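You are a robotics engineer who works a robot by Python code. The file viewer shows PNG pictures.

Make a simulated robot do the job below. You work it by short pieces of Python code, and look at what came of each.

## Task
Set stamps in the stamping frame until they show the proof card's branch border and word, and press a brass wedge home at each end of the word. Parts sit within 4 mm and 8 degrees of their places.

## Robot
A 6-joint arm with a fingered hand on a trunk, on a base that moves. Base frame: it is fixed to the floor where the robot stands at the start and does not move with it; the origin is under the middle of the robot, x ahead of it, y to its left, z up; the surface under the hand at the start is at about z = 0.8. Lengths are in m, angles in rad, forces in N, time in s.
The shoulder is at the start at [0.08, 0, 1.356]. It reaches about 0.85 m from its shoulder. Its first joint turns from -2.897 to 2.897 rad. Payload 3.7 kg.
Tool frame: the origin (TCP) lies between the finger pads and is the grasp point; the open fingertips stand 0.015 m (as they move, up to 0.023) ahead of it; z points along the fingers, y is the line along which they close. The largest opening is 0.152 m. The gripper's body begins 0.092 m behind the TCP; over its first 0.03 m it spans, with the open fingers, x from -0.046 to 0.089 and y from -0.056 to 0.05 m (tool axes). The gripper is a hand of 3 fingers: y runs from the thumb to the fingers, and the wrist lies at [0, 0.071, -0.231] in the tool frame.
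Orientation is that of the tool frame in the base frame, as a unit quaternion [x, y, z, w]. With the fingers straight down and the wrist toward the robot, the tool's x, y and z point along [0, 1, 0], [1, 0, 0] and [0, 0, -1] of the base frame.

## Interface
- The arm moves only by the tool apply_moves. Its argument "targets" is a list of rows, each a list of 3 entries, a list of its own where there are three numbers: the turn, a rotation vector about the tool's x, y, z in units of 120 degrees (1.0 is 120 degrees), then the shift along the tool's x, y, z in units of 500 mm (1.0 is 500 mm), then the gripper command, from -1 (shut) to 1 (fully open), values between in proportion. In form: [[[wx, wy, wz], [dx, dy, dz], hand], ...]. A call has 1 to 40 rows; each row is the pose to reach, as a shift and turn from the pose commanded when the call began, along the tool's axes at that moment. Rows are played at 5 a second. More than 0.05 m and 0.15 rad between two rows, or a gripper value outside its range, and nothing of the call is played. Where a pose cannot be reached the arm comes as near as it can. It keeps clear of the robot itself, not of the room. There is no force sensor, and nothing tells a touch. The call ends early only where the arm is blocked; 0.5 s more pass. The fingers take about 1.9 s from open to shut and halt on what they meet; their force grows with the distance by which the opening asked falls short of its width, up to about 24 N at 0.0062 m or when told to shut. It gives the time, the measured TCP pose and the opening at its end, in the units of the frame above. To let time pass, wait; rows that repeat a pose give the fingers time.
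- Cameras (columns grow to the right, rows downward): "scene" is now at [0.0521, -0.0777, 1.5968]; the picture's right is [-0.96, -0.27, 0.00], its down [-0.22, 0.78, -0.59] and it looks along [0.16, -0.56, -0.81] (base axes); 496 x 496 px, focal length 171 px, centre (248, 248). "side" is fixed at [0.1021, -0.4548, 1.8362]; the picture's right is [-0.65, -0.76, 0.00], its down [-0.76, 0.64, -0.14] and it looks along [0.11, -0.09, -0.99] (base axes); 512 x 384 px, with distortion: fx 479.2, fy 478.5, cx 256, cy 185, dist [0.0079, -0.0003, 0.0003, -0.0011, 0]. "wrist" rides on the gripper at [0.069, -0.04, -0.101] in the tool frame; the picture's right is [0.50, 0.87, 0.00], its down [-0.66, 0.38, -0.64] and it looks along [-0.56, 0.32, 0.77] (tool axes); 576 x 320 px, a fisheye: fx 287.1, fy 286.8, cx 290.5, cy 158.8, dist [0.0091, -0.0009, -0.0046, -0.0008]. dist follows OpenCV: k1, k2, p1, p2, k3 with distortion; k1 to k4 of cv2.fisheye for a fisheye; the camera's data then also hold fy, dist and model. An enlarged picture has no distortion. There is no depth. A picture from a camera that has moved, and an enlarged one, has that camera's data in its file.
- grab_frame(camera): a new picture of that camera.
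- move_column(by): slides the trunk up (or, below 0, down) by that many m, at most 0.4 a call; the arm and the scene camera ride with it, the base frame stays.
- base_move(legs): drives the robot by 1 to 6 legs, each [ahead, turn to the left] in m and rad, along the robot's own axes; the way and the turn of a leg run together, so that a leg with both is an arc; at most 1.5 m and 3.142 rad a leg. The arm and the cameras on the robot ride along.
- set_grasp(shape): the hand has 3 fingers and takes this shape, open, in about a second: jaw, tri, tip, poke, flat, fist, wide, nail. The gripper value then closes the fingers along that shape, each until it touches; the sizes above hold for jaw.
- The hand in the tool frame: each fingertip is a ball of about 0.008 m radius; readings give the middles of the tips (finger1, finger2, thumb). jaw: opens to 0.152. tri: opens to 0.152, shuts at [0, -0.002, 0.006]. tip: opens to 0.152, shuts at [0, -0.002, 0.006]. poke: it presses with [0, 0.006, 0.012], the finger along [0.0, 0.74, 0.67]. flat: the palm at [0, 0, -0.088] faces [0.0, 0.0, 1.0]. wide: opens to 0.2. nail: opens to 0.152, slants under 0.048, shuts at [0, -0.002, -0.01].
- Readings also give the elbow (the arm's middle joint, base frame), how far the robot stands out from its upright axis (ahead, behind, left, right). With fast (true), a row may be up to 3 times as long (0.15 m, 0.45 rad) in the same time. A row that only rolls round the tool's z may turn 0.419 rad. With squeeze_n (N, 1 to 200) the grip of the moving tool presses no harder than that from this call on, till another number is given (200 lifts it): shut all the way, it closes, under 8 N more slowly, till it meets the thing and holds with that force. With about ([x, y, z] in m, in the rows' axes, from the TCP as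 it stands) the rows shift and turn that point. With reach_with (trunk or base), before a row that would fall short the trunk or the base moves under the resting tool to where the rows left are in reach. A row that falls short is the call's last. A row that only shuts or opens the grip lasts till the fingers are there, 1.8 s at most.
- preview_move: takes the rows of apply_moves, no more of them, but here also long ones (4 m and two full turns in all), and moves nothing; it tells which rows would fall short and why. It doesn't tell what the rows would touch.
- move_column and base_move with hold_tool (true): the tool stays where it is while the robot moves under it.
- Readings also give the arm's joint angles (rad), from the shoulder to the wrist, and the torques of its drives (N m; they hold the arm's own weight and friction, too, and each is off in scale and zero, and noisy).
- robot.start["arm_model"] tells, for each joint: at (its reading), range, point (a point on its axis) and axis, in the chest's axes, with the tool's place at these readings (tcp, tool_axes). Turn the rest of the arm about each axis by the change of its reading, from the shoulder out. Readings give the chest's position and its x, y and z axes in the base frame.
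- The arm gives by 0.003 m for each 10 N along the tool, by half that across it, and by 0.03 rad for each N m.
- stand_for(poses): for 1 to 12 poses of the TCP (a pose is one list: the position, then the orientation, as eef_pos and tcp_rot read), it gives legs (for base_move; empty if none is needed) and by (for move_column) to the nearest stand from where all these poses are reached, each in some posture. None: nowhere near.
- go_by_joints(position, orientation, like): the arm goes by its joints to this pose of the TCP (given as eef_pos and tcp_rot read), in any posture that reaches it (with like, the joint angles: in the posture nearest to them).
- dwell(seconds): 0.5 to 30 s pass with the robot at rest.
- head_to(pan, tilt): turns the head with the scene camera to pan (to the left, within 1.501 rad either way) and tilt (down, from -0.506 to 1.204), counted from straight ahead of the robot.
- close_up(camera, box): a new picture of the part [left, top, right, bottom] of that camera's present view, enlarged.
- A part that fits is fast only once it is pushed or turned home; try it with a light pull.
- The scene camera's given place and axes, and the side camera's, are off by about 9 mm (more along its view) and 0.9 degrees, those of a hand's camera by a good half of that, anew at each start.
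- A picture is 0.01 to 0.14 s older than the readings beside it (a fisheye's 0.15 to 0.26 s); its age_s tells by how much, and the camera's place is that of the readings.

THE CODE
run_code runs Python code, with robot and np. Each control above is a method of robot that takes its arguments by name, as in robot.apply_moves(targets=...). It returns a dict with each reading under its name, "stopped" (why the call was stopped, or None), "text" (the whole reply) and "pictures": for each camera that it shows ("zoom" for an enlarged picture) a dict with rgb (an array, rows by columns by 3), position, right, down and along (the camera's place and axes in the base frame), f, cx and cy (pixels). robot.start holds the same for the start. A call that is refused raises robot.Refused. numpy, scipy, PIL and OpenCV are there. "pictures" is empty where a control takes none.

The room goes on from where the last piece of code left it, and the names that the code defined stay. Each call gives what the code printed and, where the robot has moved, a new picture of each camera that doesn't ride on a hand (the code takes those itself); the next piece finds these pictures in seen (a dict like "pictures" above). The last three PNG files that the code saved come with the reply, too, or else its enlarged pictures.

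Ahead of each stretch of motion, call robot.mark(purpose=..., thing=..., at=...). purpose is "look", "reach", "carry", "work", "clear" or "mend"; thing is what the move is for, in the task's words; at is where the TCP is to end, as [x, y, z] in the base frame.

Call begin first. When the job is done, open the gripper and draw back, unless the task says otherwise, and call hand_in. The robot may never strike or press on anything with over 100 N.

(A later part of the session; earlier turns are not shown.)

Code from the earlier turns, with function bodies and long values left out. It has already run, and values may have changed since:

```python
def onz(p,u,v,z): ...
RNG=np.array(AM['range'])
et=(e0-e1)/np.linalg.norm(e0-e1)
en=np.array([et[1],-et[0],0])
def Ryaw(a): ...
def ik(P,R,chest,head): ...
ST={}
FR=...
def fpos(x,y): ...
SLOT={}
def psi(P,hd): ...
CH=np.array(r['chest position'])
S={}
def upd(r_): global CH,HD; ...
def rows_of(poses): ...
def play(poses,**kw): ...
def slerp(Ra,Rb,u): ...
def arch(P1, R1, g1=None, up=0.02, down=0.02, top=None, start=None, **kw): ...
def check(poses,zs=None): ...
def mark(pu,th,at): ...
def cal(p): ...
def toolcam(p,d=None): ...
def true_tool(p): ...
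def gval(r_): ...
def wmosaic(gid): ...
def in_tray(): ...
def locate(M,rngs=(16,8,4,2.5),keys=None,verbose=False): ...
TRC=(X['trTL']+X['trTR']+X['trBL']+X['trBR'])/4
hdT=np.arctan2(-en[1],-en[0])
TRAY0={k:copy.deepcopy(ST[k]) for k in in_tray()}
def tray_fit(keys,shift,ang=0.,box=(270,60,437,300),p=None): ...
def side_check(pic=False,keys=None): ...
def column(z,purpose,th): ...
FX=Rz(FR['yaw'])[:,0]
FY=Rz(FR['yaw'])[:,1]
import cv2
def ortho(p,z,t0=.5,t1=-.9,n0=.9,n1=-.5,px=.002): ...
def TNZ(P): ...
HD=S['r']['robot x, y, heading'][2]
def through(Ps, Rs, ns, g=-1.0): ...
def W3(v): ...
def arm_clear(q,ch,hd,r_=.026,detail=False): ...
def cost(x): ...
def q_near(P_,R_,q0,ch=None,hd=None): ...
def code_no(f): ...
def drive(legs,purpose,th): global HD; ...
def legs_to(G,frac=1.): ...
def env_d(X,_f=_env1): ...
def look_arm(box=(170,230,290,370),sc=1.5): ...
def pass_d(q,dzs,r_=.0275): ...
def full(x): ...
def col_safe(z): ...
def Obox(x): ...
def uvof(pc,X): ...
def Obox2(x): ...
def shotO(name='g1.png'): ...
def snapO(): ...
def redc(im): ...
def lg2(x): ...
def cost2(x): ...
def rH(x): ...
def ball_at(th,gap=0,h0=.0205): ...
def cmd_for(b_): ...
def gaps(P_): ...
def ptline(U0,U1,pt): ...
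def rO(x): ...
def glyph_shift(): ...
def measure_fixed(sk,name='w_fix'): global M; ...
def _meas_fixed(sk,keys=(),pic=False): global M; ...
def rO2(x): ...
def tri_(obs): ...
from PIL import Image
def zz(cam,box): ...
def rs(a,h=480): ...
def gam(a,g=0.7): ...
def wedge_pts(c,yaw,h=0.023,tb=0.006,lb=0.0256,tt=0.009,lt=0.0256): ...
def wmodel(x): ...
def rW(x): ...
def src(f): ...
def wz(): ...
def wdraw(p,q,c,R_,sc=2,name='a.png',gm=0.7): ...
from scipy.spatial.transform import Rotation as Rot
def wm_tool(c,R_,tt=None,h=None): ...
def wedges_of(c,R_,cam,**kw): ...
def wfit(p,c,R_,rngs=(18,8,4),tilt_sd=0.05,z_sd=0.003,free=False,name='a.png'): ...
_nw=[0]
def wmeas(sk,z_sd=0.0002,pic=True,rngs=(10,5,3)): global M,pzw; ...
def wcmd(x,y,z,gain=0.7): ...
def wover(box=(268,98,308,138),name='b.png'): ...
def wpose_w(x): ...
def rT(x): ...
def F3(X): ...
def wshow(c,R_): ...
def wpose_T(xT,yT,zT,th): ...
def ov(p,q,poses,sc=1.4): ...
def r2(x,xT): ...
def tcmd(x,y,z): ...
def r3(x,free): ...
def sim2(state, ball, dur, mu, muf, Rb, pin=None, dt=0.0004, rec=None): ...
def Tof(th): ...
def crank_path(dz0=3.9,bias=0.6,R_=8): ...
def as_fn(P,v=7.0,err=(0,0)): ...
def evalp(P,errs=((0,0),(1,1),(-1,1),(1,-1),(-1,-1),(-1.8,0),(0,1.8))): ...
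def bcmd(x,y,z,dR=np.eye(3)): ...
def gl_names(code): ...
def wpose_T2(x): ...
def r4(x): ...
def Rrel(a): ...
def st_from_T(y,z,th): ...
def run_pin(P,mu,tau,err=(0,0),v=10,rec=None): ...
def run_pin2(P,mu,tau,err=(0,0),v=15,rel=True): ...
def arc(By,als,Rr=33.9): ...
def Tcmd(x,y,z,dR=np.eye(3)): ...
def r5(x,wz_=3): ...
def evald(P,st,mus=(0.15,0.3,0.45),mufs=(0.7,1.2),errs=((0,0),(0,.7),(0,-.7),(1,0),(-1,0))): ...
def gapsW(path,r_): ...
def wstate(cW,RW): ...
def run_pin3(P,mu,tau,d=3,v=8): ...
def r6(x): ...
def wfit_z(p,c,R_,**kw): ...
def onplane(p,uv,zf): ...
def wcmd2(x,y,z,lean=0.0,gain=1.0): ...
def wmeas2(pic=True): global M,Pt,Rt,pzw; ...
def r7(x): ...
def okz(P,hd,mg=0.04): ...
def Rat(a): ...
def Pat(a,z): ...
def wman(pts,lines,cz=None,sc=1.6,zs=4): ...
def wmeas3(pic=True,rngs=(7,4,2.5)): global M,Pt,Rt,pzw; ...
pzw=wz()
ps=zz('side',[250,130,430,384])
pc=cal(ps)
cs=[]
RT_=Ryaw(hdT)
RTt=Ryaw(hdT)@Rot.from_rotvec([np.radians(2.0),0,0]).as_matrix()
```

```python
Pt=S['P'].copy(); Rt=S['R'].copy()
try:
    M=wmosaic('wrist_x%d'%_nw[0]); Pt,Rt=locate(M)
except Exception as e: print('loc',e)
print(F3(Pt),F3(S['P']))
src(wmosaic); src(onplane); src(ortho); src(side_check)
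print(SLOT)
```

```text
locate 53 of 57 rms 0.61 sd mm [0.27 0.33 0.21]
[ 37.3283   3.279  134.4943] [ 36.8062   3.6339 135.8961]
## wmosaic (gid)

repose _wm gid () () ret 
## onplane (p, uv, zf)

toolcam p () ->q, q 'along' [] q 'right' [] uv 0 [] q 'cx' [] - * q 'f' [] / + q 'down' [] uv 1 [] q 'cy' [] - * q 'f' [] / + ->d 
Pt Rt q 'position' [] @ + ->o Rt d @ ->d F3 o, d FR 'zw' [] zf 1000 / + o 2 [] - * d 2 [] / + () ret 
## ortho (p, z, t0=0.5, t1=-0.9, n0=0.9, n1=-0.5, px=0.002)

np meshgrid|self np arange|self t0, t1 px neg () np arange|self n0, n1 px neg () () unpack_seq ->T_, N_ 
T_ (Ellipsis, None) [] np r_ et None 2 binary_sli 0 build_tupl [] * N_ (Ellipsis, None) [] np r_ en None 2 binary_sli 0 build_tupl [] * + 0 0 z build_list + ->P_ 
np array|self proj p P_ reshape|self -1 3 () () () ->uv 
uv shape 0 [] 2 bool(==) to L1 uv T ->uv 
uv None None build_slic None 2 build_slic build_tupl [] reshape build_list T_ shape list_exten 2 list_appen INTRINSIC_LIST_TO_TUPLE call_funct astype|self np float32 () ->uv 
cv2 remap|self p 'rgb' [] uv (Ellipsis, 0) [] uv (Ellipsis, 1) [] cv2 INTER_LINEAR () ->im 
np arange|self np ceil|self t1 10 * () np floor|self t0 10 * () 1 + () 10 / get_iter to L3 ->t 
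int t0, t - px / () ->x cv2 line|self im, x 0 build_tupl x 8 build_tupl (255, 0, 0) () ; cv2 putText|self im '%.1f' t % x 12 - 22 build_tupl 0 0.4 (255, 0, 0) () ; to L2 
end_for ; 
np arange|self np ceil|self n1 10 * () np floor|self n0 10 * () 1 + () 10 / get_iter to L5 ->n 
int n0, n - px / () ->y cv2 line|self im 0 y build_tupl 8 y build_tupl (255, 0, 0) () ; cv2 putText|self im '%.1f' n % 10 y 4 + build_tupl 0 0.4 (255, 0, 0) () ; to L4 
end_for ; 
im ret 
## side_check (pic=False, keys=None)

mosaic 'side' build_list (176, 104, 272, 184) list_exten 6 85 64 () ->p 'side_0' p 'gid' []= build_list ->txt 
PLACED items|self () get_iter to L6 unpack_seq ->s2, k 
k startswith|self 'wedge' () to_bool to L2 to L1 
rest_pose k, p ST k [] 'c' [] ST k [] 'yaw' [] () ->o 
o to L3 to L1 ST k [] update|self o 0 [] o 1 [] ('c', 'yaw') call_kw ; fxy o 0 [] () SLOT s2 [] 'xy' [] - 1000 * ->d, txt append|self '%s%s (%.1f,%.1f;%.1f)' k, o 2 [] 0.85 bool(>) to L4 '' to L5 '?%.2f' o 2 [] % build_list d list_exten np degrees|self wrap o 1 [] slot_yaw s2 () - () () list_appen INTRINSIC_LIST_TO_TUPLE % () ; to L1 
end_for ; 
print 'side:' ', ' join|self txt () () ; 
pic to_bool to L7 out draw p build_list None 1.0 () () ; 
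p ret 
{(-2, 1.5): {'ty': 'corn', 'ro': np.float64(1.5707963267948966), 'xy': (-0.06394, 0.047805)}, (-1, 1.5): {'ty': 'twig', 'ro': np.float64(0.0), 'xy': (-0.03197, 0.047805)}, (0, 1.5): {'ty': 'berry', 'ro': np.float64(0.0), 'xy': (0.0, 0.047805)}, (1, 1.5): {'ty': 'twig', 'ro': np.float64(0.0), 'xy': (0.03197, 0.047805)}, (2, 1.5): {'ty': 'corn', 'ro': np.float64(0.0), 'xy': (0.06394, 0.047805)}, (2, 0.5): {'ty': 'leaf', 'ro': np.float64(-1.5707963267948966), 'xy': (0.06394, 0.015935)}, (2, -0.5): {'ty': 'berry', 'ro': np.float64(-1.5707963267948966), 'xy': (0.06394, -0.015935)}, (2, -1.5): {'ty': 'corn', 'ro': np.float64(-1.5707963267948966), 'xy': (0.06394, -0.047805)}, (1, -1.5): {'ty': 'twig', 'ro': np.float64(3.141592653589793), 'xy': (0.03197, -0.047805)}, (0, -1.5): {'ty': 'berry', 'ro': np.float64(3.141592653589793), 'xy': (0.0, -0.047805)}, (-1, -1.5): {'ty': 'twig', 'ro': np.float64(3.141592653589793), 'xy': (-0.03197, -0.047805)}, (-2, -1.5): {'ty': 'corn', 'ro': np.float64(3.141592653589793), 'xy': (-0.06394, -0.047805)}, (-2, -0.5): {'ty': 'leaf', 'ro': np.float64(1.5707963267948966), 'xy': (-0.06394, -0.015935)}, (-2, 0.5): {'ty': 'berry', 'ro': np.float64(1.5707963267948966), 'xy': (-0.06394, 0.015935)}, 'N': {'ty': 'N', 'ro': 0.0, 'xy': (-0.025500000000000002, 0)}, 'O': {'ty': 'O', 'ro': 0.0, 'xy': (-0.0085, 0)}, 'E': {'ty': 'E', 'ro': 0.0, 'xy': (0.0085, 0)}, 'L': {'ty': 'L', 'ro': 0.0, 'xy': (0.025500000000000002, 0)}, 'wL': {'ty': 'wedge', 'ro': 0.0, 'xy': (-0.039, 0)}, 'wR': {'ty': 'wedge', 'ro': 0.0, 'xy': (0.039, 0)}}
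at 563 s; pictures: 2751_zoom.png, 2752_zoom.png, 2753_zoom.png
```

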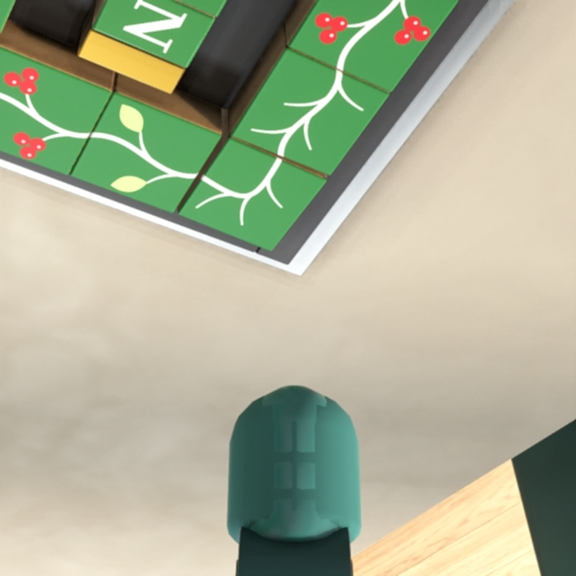

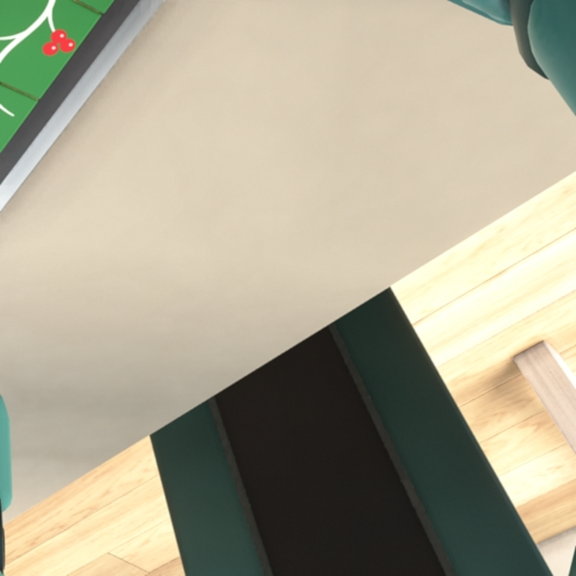

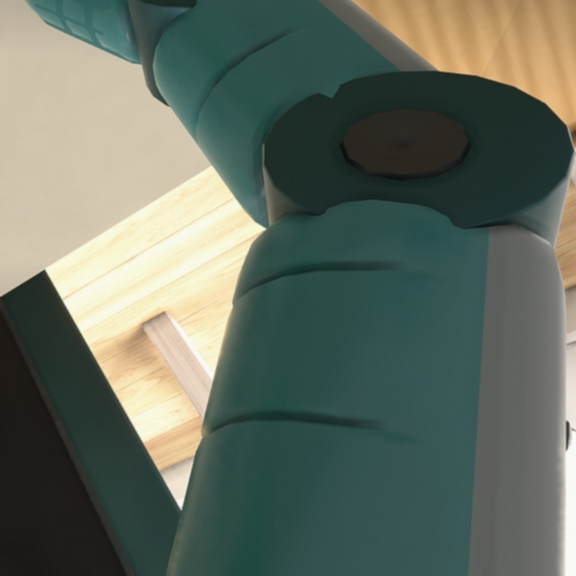

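```python
def topview(ps_,zf=11.3,sc=7.0,W=200,Hh=160):
    xs=(np.arange(int(W*sc))/sc-W/2)/1000; ys=(Hh/2-np.arange(int(Hh*sc))/sc)/1000
    X,Y=np.meshgrid(xs,ys)
    c0=np.r_[np.array(fpos(0,0))[:2],FR['zw']+zf/1000]
    Pw=c0+X[...,None]*FX+Y[...,None]*FY
    Tl=(Pw-Pt)@Rt
    acc=np.zeros(X.shape+(3,)); ws=np.zeros(X.shape)
    for p_ in ps_:
        q=toolcam(p_); d_=Tl-np.array(q['position'])
        zc=d_@np.array(q['along']); u=q['cx']+q['f']*(d_@np.array(q['right']))/zc; v=q['cy']+q['f']*(d_@np.array(q['down']))/zc
        h,w=p_['rgb'].shape[:2]
        wt=np.clip(np.minimum(np.minimum(u,w-1-u),np.minimum(v,h-1-v)),0,60)**2*(zc>0)
        im=cv2.remap(p_['rgb'],u.astype('f4'),v.astype('f4'),cv2.INTER_CUBIC)
        acc+=im*wt[...,None]; ws+=wt
    o=(acc/np.maximum(ws,1e-6)[...,None]).astype('u1')
    return o,(lambda x,y:(int(round((x+W/2)*sc)),int(round((Hh/2-y)*sc))))
tiles=[zz('wrist',[x,y,x+90,y+90]) for x in (150,215,280,330) for y in (0,55,110)]
tv,px=topview(tiles); tv=np.ascontiguousarray(tv)
for sk,s in SLOT.items():
    x,y=np.array(s['xy'])*1000
    w,h=(31.3,31.3) if isinstance(sk,tuple) else ((9,25.6) if sk[0]=='w' else (16.5,25.6))
    cv2.rectangle(tv,px(x-w/2,y+h/2),px(x+w/2,y-h/2),(255,0,255),1)
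Image.fromarray(tv).save('a.png')
pk=zz('scene',[135,195,235,280]); Image.fromarray(pk['rgb']).resize((1100,1100),Image.BICUBIC).save('b.png')
pk2=zz('side',[80,0,270,100]); Image.fromarray(pk2['rgb']).resize((1200,900),Image.BICUBIC).save('c.png')
```

```text
at 563 s; pictures: a.png, b.png, c.png
```

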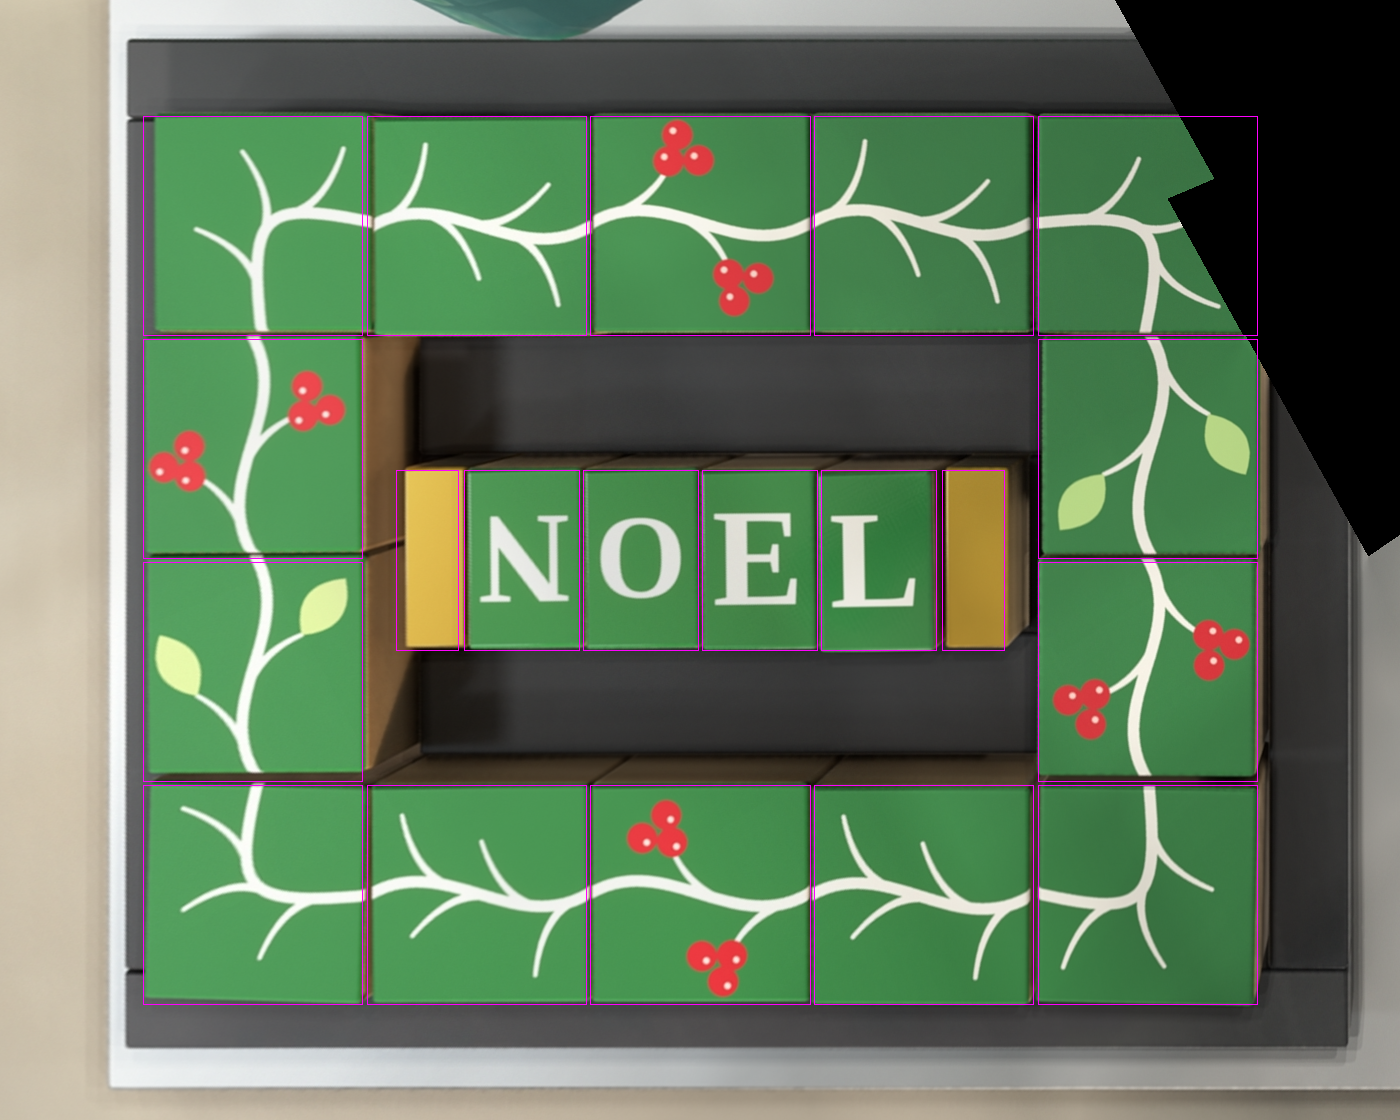

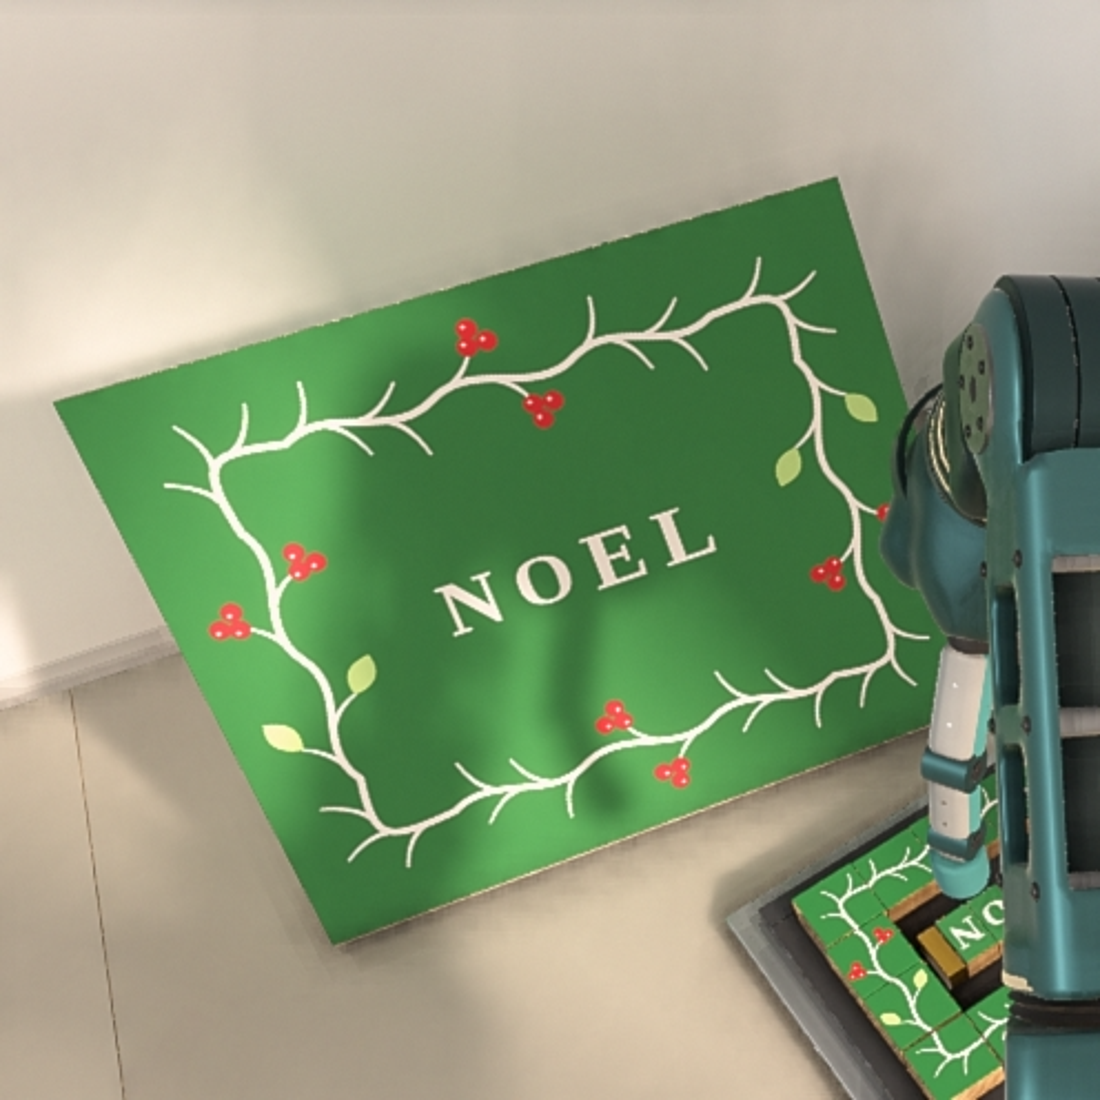

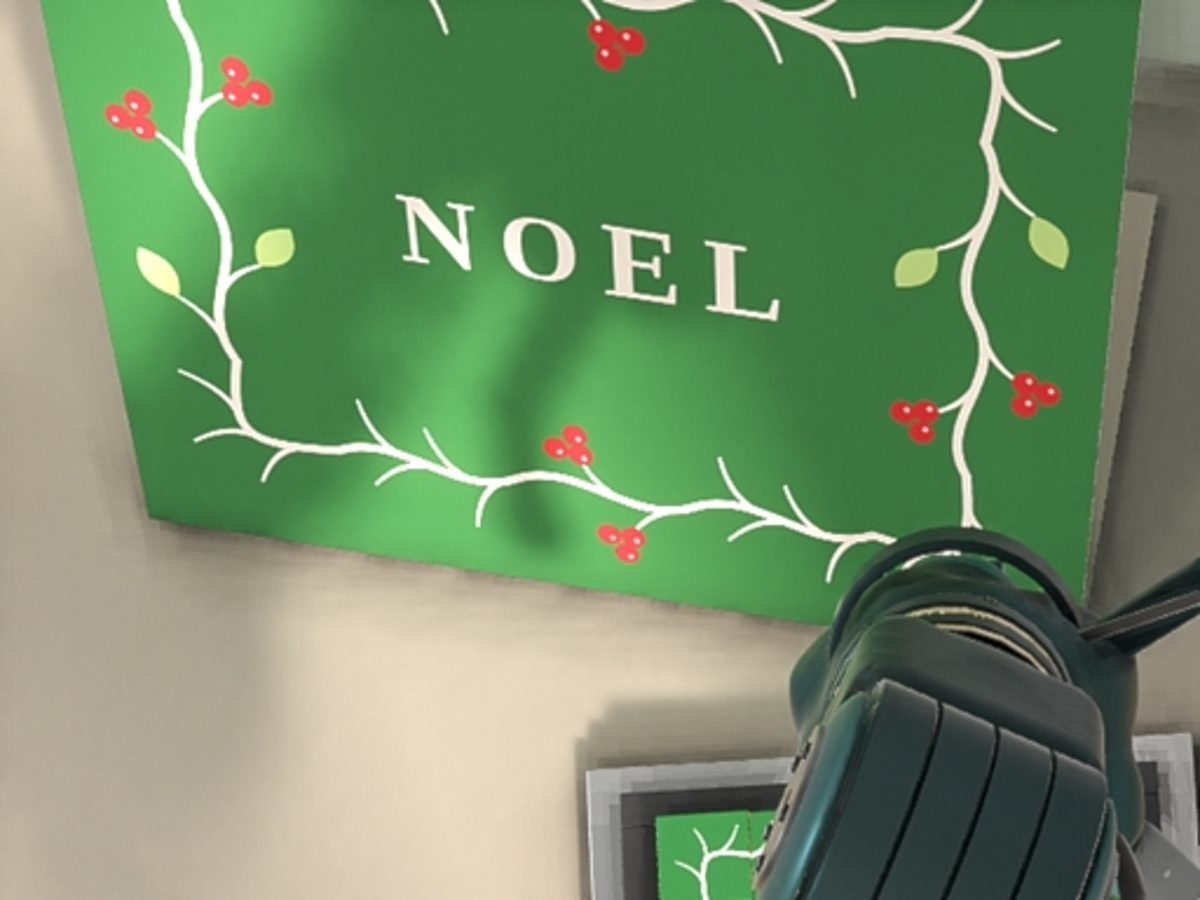

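```python
gT=gval(0.035)
Rmid=slerp(S['Rc'],RTt,0.7) if False else Rot.from_rotvec(0.7*Rot.from_matrix(RTt@S['Rc'].T).as_rotvec()).as_matrix()@S['Rc']
Ps=[W3([-0.185,0.60,0.953]),W3([-0.30,0.41,0.91]),W3([-0.365,0.282,0.866]),W3([-0.372,0.266,0.840])]
R1_=Rot.from_rotvec(0.12*Rot.from_matrix(RTt@S['Rc'].T).as_rotvec()).as_matrix()@S['Rc']
path=through(Ps,[R1_,Rmid,RTt,RTt],[2,6,4,3],g=[0.75,-0.1,gT,gT])
path=path+[path[-1]]
steps=[np.linalg.norm(a[0]-b[0]) for a,b in zip([(S['Pc'],)]+path[:-1],path)]
print(np.round(steps,3)); print(check(path))
for P_,R_,g_ in path[::3]+[(W3([-0.372,0.266,0.8215]),RTt,0),(W3([-0.397,0.54,0.8215]),RTt,0)]:
    so=[x for x in ik(P_,R_,CH,HD) if x[0][5]<0]
    print(np.round(TNZ(P_),3),round(so[0][1],2),arm_clear(so[0][0],CH,HD,detail=True))
pv=robot.preview_move(targets=rows_of(path)); print(pv['text'])
```

```text
[0.023 0.027 0.032 0.036 0.039 0.04  0.04  0.039 0.042 0.046 0.039 0.024 0.013 0.011 0.008 0.   ]
rows 16 margin 0.183 q4 1.65 elbow z 1.022 step 0.13
True
[-0.169  0.621  0.958] 0.37 {'seat': (np.float64(627.1), 'elbow'), 'leg': (np.float64(658.5), 'elbow'), 'rung': (np.float64(856.7), 'elbow'), 'wall': (np.float64(477.1), 'cam'), 'bench': (np.float64(134.3), 'f2'), 'base': (np.float64(682.7), 'f1'), 'floor': (np.float64(954.3), 'f2')}
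[-0.222  0.544  0.941] 0.32 {'seat': (np.float64(587.8), 'f0'), 'leg': (np.float64(621.8), 'elbow'), 'rung': (np.float64(816.5), 'f0'), 'wall': (np.float64(420.4), 'cam'), 'bench': (np.float64(113.8), 'f0'), 'base': (np.float64(650.8), 'f1'), 'floor': (np.float64(938.6), 'f2')}
[-0.282  0.443  0.919] 0.26 {'seat': (np.float64(508.9), 'f0'), 'leg': (np.float64(553.8), 'f0'), 'rung': (np.float64(751.5), 'f0'), 'wall': (np.float64(355.8), 'cam'), 'bench': (np.float64(89.0), 'f1'), 'base': (np.float64(615.3), 'f1'), 'floor': (np.float64(916.0), 'f1')}
[-0.339  0.335  0.888] 0.2 {'seat': (np.float64(439.0), 'f0'), 'leg': (np.float64(477.6), 'f0'), 'rung': (np.float64(691.2), 'f0'), 'wall': (np.float64(294.0), 'cam'), 'bench': (np.float64(58.8), 'f1'), 'base': (np.float64(579.9), 'f1'), 'floor': (np.float64(885.8), 'f1')}
[-0.369  0.274  0.857] 0.2 {'seat': (np.float64(396.6), 'f0'), 'leg': (np.float64(428.8), 'f1'), 'rung': (np.float64(650.2), 'f0'), 'wall': (np.float64(263.4), 'cam'), 'bench': (np.float64(27.1), 'f0'), 'base': (np.float64(548.7), 'f1'), 'floor': (np.float64(854.1), 'f0')}
[-0.372  0.266  0.84 ] 0.23 {'seat': (np.float64(379.3), 'f0'), 'leg': (np.float64(410.6), 'f1'), 'rung': (np.float64(632.8), 'f0'), 'wall': (np.float64(260.0), 'cam'), 'bench': (np.float64(11.8), 'f2'), 'base': (np.float64(532.6), 'f1'), 'floor': (np.float64(837.4), 'f0')}
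[-0.372  0.266  0.822] 0.28 {'seat': (np.float64(360.9), 'f0'), 'leg': (np.float64(392.7), 'f1'), 'rung': (np.float64(614.4), 'f0'), 'wall': (np.float64(260.0), 'cam'), 'bench': (np.float64(-6.7), 'f2'), 'base': (np.float64(514.7), 'f1'), 'floor': (np.float64(818.9), 'f0')}
[-0.397  0.54   0.822] 0.85 {'seat': (np.float64(459.4), 'f0'), 'leg': (np.float64(509.4), 'f0'), 'rung': (np.float64(685.0), 'f0'), 'wall': (np.float64(235.0), 'cam'), 'bench': (np.float64(-7.4), 'f0'), 'base': (np.float64(585.3), 'f1'), 'floor': (np.float64(818.9), 'f0')}
every row is in reach
fingertips at the last pose, as now bent (base frame): [[-0.19, -0.462, 0.83], [-0.082, -0.369, 0.83], [-0.056, -0.508, 0.833]]
at 563 s; pictures: scene, side
```

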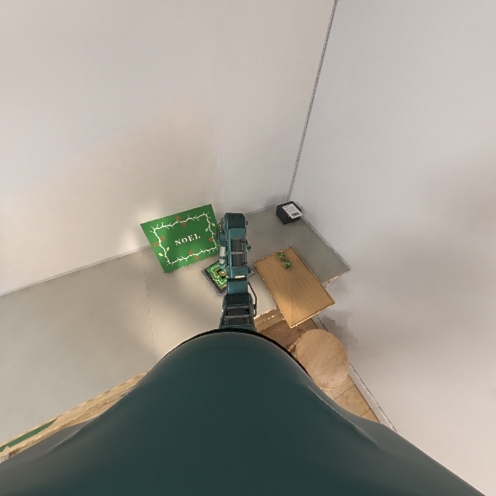

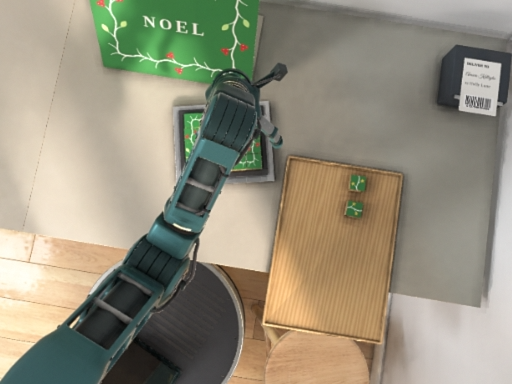

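```python
mark('reach','tray',path[-1][0])
play(path+[path[-1]],squeeze_n=20)
print(TNZ(S['P']),[np.round(TNZ(S['P']+S['R']@v),4) for v in S['tips']])
pw=robot.grab_frame(camera='wrist')['pictures']['wrist']
Image.fromarray(gam(pw['rgb'],0.8)).resize((1728,960),Image.BICUBIC).save('a.png')
pG=zz('wrist',[200,40,420,240]); Image.fromarray(gam(pG['rgb'],0.8)).resize((1152,1152),Image.BICUBIC).save('b.png')
src(true_tool)
```

```text
t 566.1 P [-0.1093 -0.446   0.838 ] err mm [-1.3 -1.6 -2. ] rot err deg [0.03 0.03 0.19] q [ 1.107  0.222  0.     1.634  0.75  -1.766  1.782] zs 1.3509 w 0.0483 tip r [32.4 32.9 32.8] z [5.4 6.  5.9]
[-0.3741  0.2664  0.838 ] [array([-0.4019,  0.25  ,  0.832 ]), array([-0.3455,  0.2502,  0.8314]), array([-0.3737,  0.2993,  0.8332])]
## true_tool (p)

cal p () ->pc toolcam p () ->q Rc pc () Rc q () T @ ->R np array|self pc 'position' [] () R, q 'position' [] @ - R build_tupl ret
at 566 s; pictures: scene, side, a.png, b.png
```

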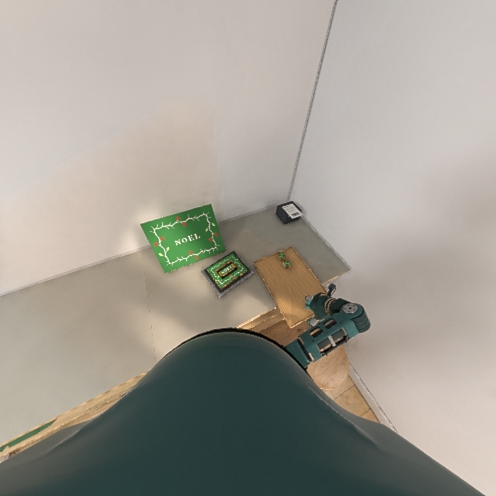

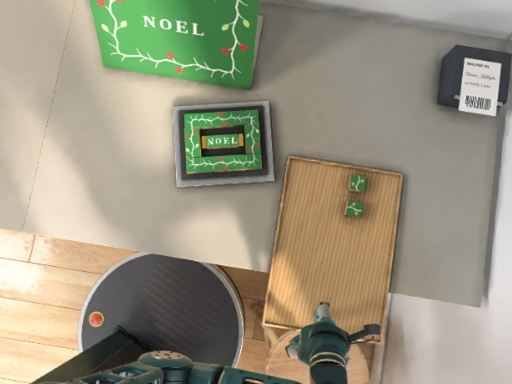

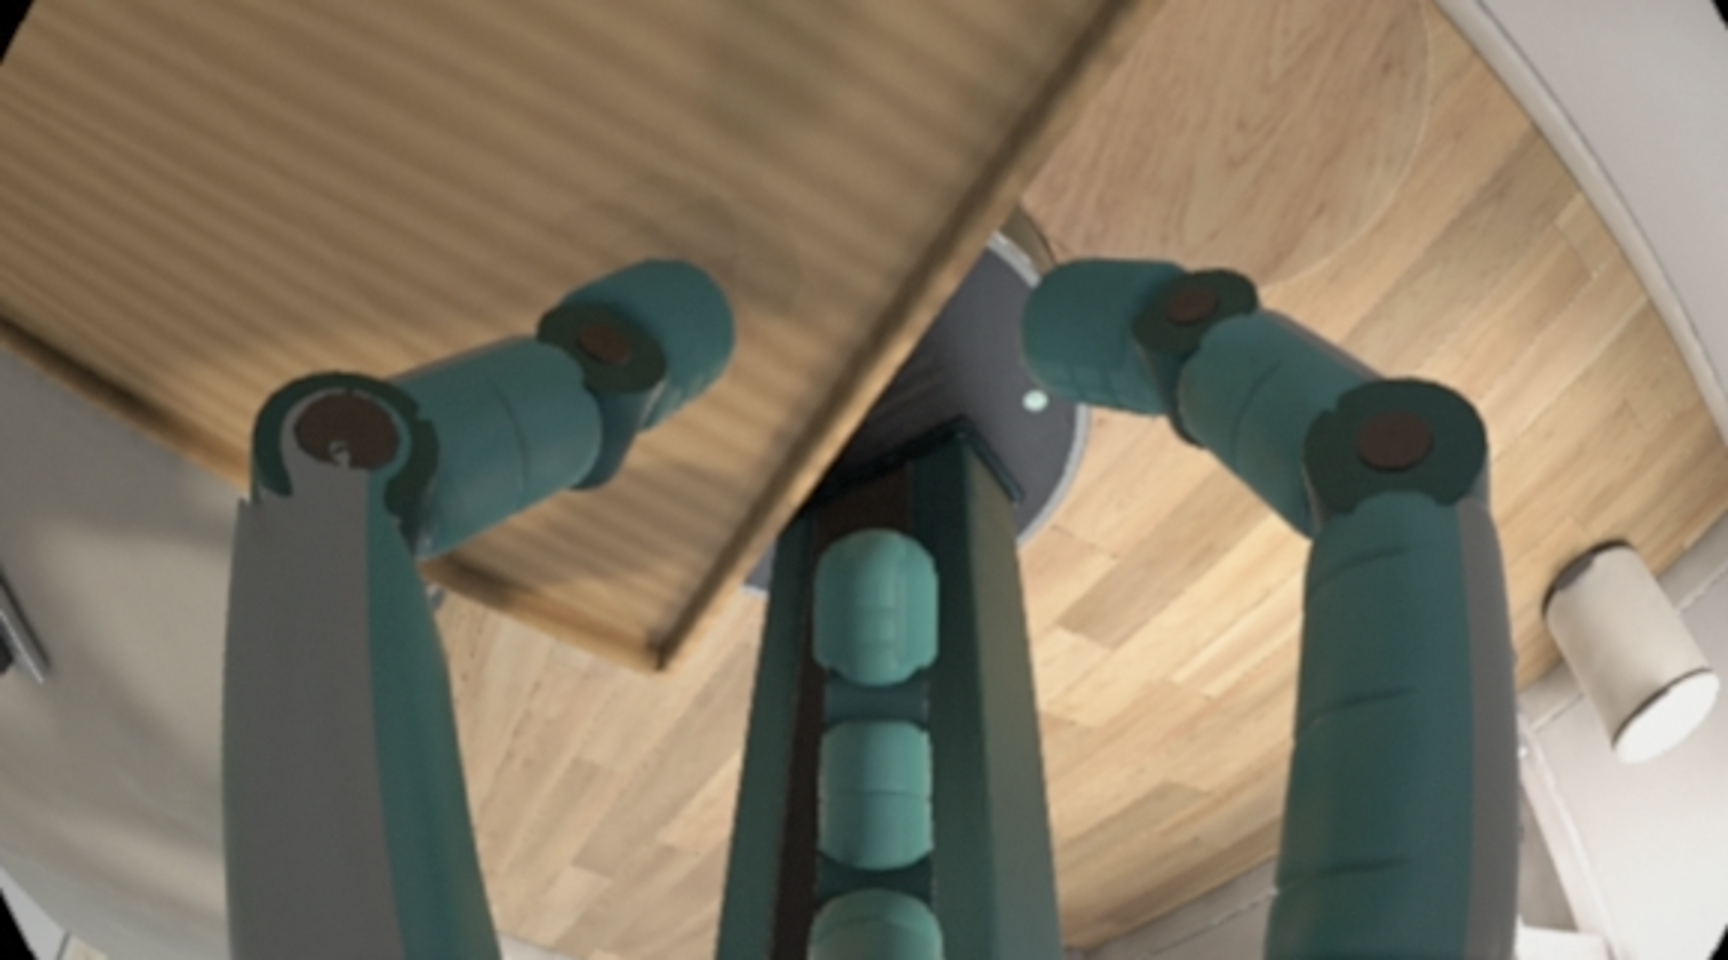

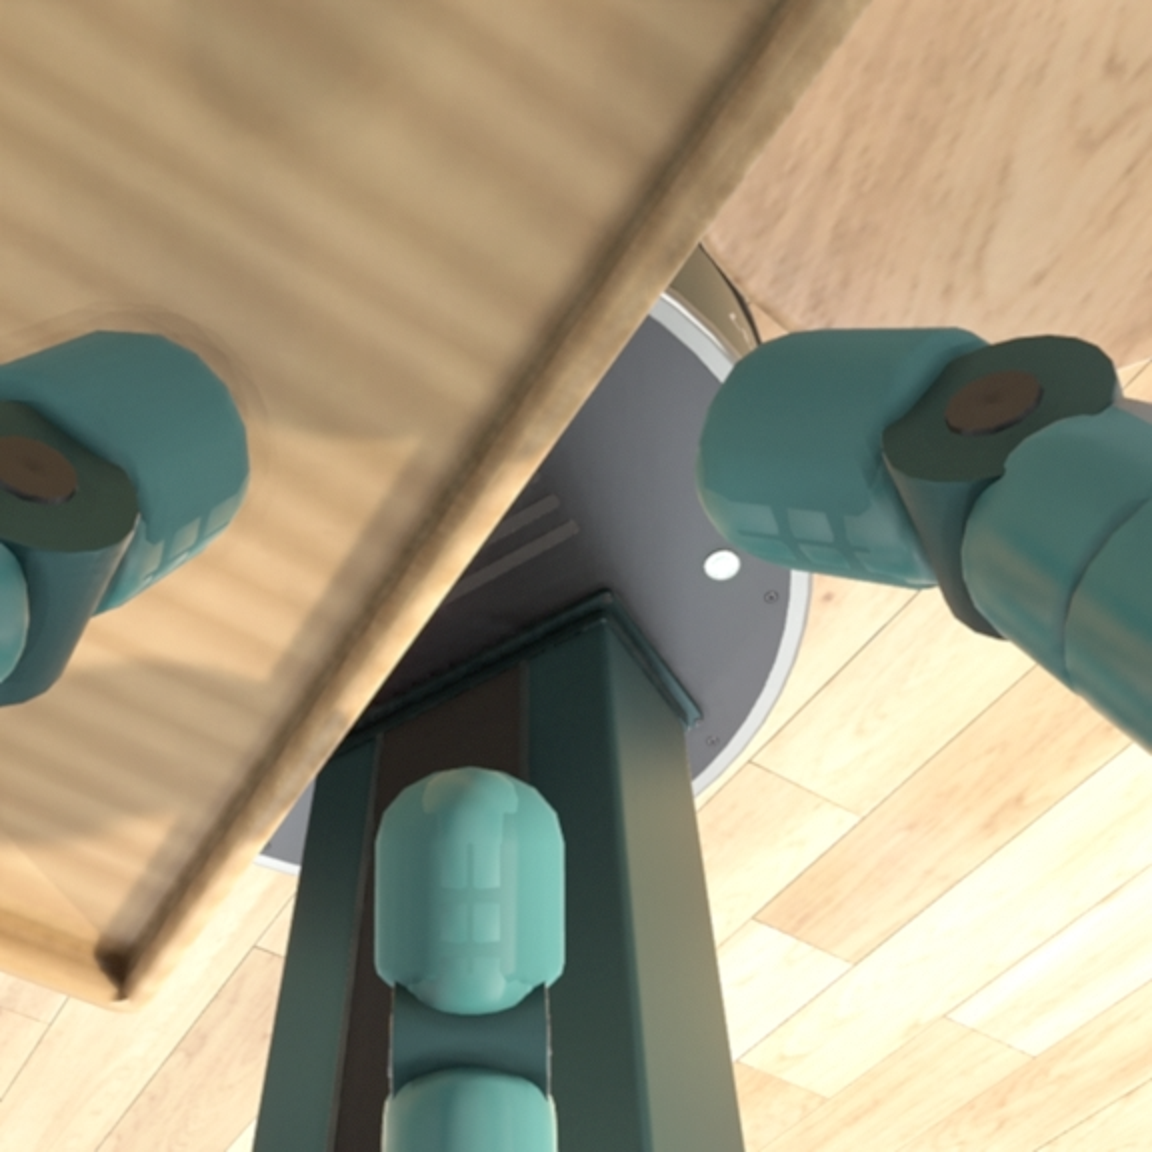

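```python
Pt,Rt=S['P'].copy(),S['R'].copy()
def onw(p,uv,z):
    q=toolcam(p); d_=np.array(q['along'])+np.array(q['right'])*(uv[0]-q['cx'])/q['f']+np.array(q['down'])*(uv[1]-q['cy'])/q['f']
    o=Pt+Rt@q['position']; d_=Rt@d_
    return TNZ(o+d_*(z-o[2])/d_[2])
for z in (0.816,0.813,0.810):
    print(z,[np.round(onw(pG,np.array(uv)/2,z),4) for uv in [(868,0),(700,243),(320,770),(122,1008)]])
pS=zz('side',[168,96,280,192]); Image.fromarray(pS['rgb']).resize((1280,960),Image.BICUBIC).save('a.png')
```

```text
0.816 [array([-0.4343,  0.2644,  0.816 ]), array([-0.4105,  0.264 ,  0.816 ]), array([-0.3312,  0.2642,  0.816 ]), array([-0.2715,  0.2678,  0.816 ])]
0.813 [array([-0.4342,  0.2634,  0.813 ]), array([-0.4097,  0.263 ,  0.813 ]), array([-0.3285,  0.2633,  0.813 ]), array([-0.2674,  0.267 ,  0.813 ])]
0.81 [array([-0.434 ,  0.2625,  0.81  ]), array([-0.409,  0.262,  0.81 ]), array([-0.3258,  0.2623,  0.81  ]), array([-0.2633,  0.2661,  0.81  ])]
at 566 s; pictures: a.png
```

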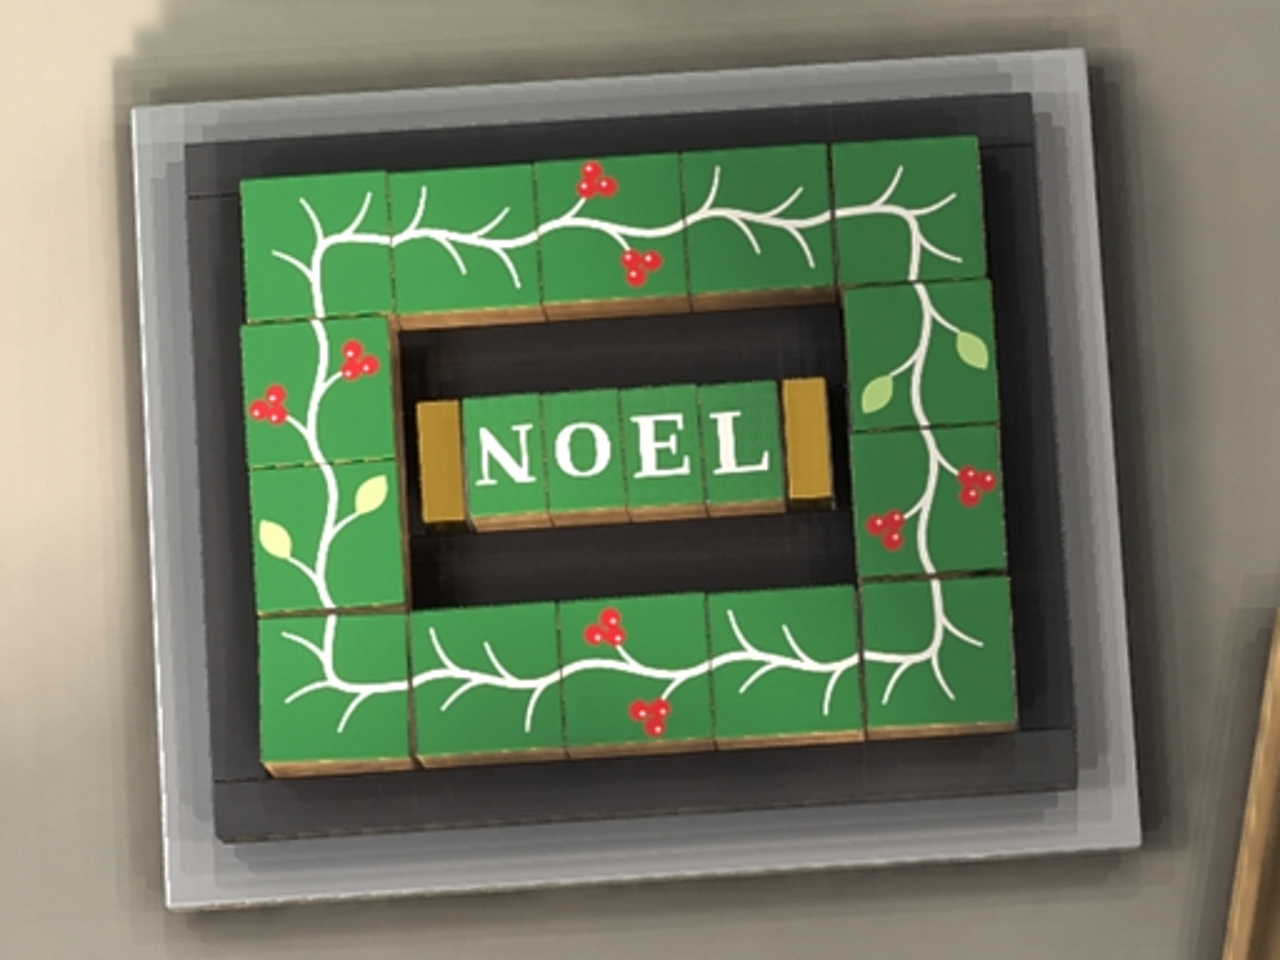

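```python
dv=np.array([-0.0248,0.2632,0])/0.2632
c0=np.array([-0.3705,0.2725,0.8228])   # TCP at first touch
path=[(W3([-0.3715,0.2655,0.833]),RTt,gT),(W3([-0.371,0.2655,0.8265]),RTt,gT),(W3([-0.3705,0.2665,0.8232]),RTt,gT)]
for s in (-0.002,0.004,0.013,0.025,0.039,0.054,0.069,0.084,0.099,0.112,0.121,0.125,0.125):
    path.append((W3(c0+dv*s),RTt,gT))
print(check(path))
mark('work','tray',path[-1][0])
play(path)
print(TNZ(S['P']),[np.round(TNZ(S['P']+S['R']@v),4) for v in S['tips']])
pG=zz('wrist',[200,40,420,240]); Image.fromarray(gam(pG['rgb'],0.8)).save('b.png')
x,p=tray_fit(['star1','star2'],None if False else np.array([*(et*0.013+en*-0.138)][:2]+[0]) if len(et)==3 else np.array([*(et*0.013+en*-0.138)]))
Image.fromarray(zz('side',[230,60,440,330])['rgb']).resize((1024,768),Image.BICUBIC).save('a.png')
```

```text
rows 16 margin 0.248 q4 1.44 elbow z 1.024 step 0.04
True
t 569.5 P [-0.0307 -0.5521  0.8209] err mm [-0.8 -1.4 -1.9] rot err deg [0.14 0.06 0.08] q [ 0.777  0.325  0.     1.415  0.681 -1.47   1.95 ] zs 1.3509 w 0.048 tip r [32.4 32.9 32.8] z [5.4 6.  5.9]
[-0.3838  0.398   0.8209] [array([-0.4116,  0.3817,  0.8149]), array([-0.3552,  0.3819,  0.8144]), array([-0.3836,  0.431 ,  0.8161])]
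tray moved (t,n) mm [  13.7 -138.3] turn 0.37 deg seen 2 max slip mm 0.05
at 570 s; pictures: scene, side, b.png, a.png
```

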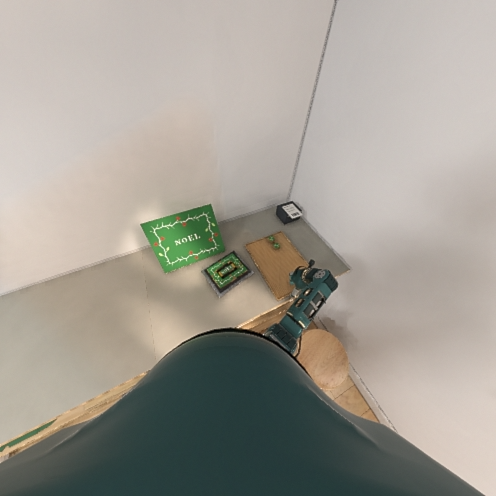

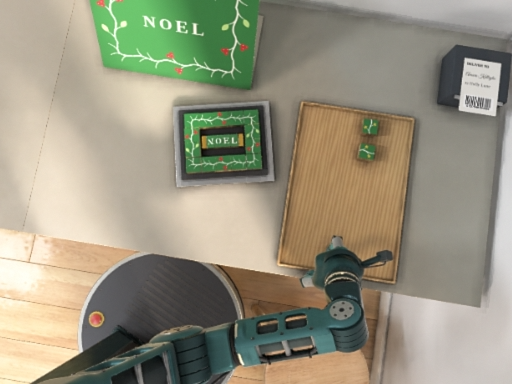

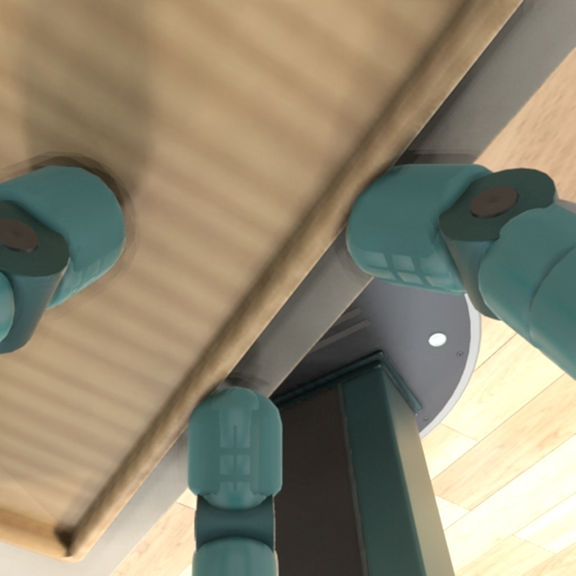

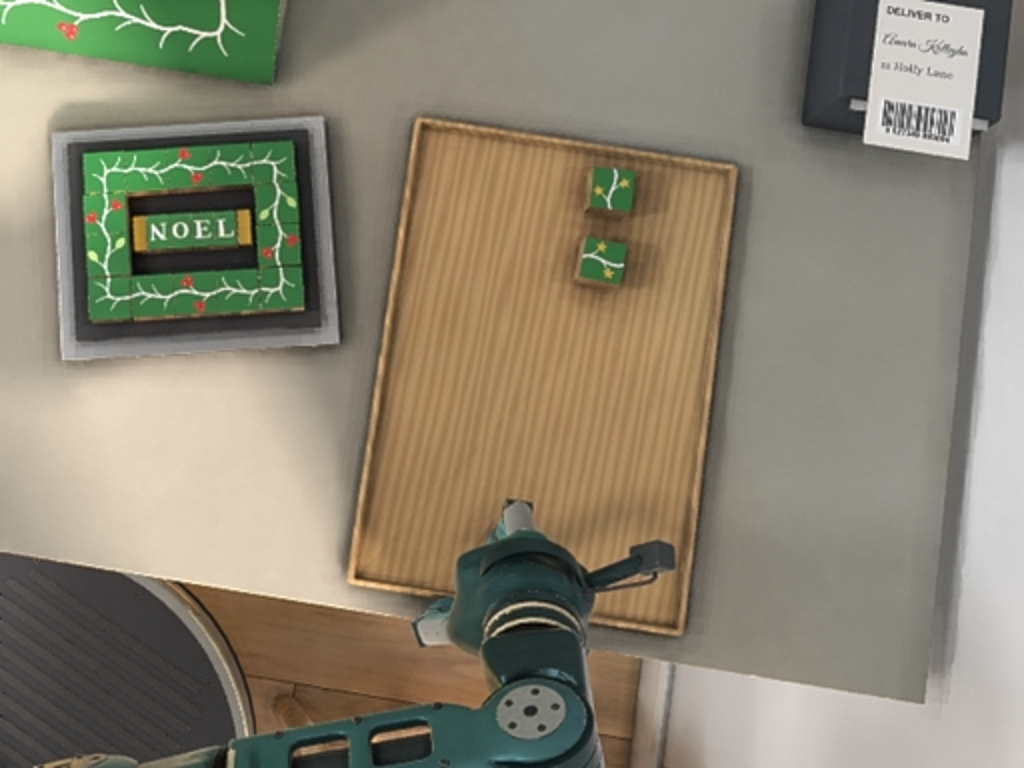

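```python
a0=TNZ(S['Pc']); dvv=np.array([-0.0137,0.1383,0.0])
path=[(W3(a0+dvv*s),RTt,gT) for s in (0.04,0.12,0.22,0.33,0.44,0.55,0.66,0.77,0.87,0.95,0.99,1.0,1.0)]
print(check(path))
mark('work','tray',path[-1][0])
play(path)
e0=a0+dvv
Ps=[W3(e0+[0,-0.005,0.010]),W3(e0+[0.003,-0.018,0.055]),W3(e0+[0.025,-0.085,0.135])]
path=through(Ps,[RTt]*3,[2,2,5],g=[gT,0.0,1.0]); path=path+[path[-1]]*2
print(check(path))
mark('clear','tray',Ps[-1])
play(path)
x,p=tray_fit(['star1','star2'],np.zeros(len(et)) if len(et)==2 else np.zeros(3))
Image.fromarray(zz('side',[150,20,450,260])['rgb']).resize((1280,960),Image.BICUBIC).save('a.png')
```

```text
rows 13 margin 0.539 q4 0.98 elbow z 1.039 step 0.06
True
t 572.4 P [ 0.049  -0.6654  0.8203] err mm [-1.1 -1.  -2.5] rot err deg [0.14 0.07 0.19] q [ 0.517  0.606  0.     0.937  0.641 -1.155  2.037] zs 1.3509 w 0.0488 tip r [32.4 32.9 32.8] z [5.4 6.  5.9]
rows 11 margin 0.250 q4 1.00 elbow z 1.060 step 0.12
True
t 575.1 P [ 0.0129 -0.5858  0.956 ] err mm [-0.6 -2.1 -1.8] rot err deg [0.03 0.02 0.08] q [ 0.646  0.459  0.     1.724  0.646 -1.745  2.316] zs 1.3509 w 0.1421 tip r [84.1 84.3 82.1] z [5.7 5.8 6.3]
tray moved (t,n) mm [ 1.2 -0.1] turn 0.59 deg seen 2 max slip mm 0.07
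at 575 s; pictures: scene, side, a.png
```

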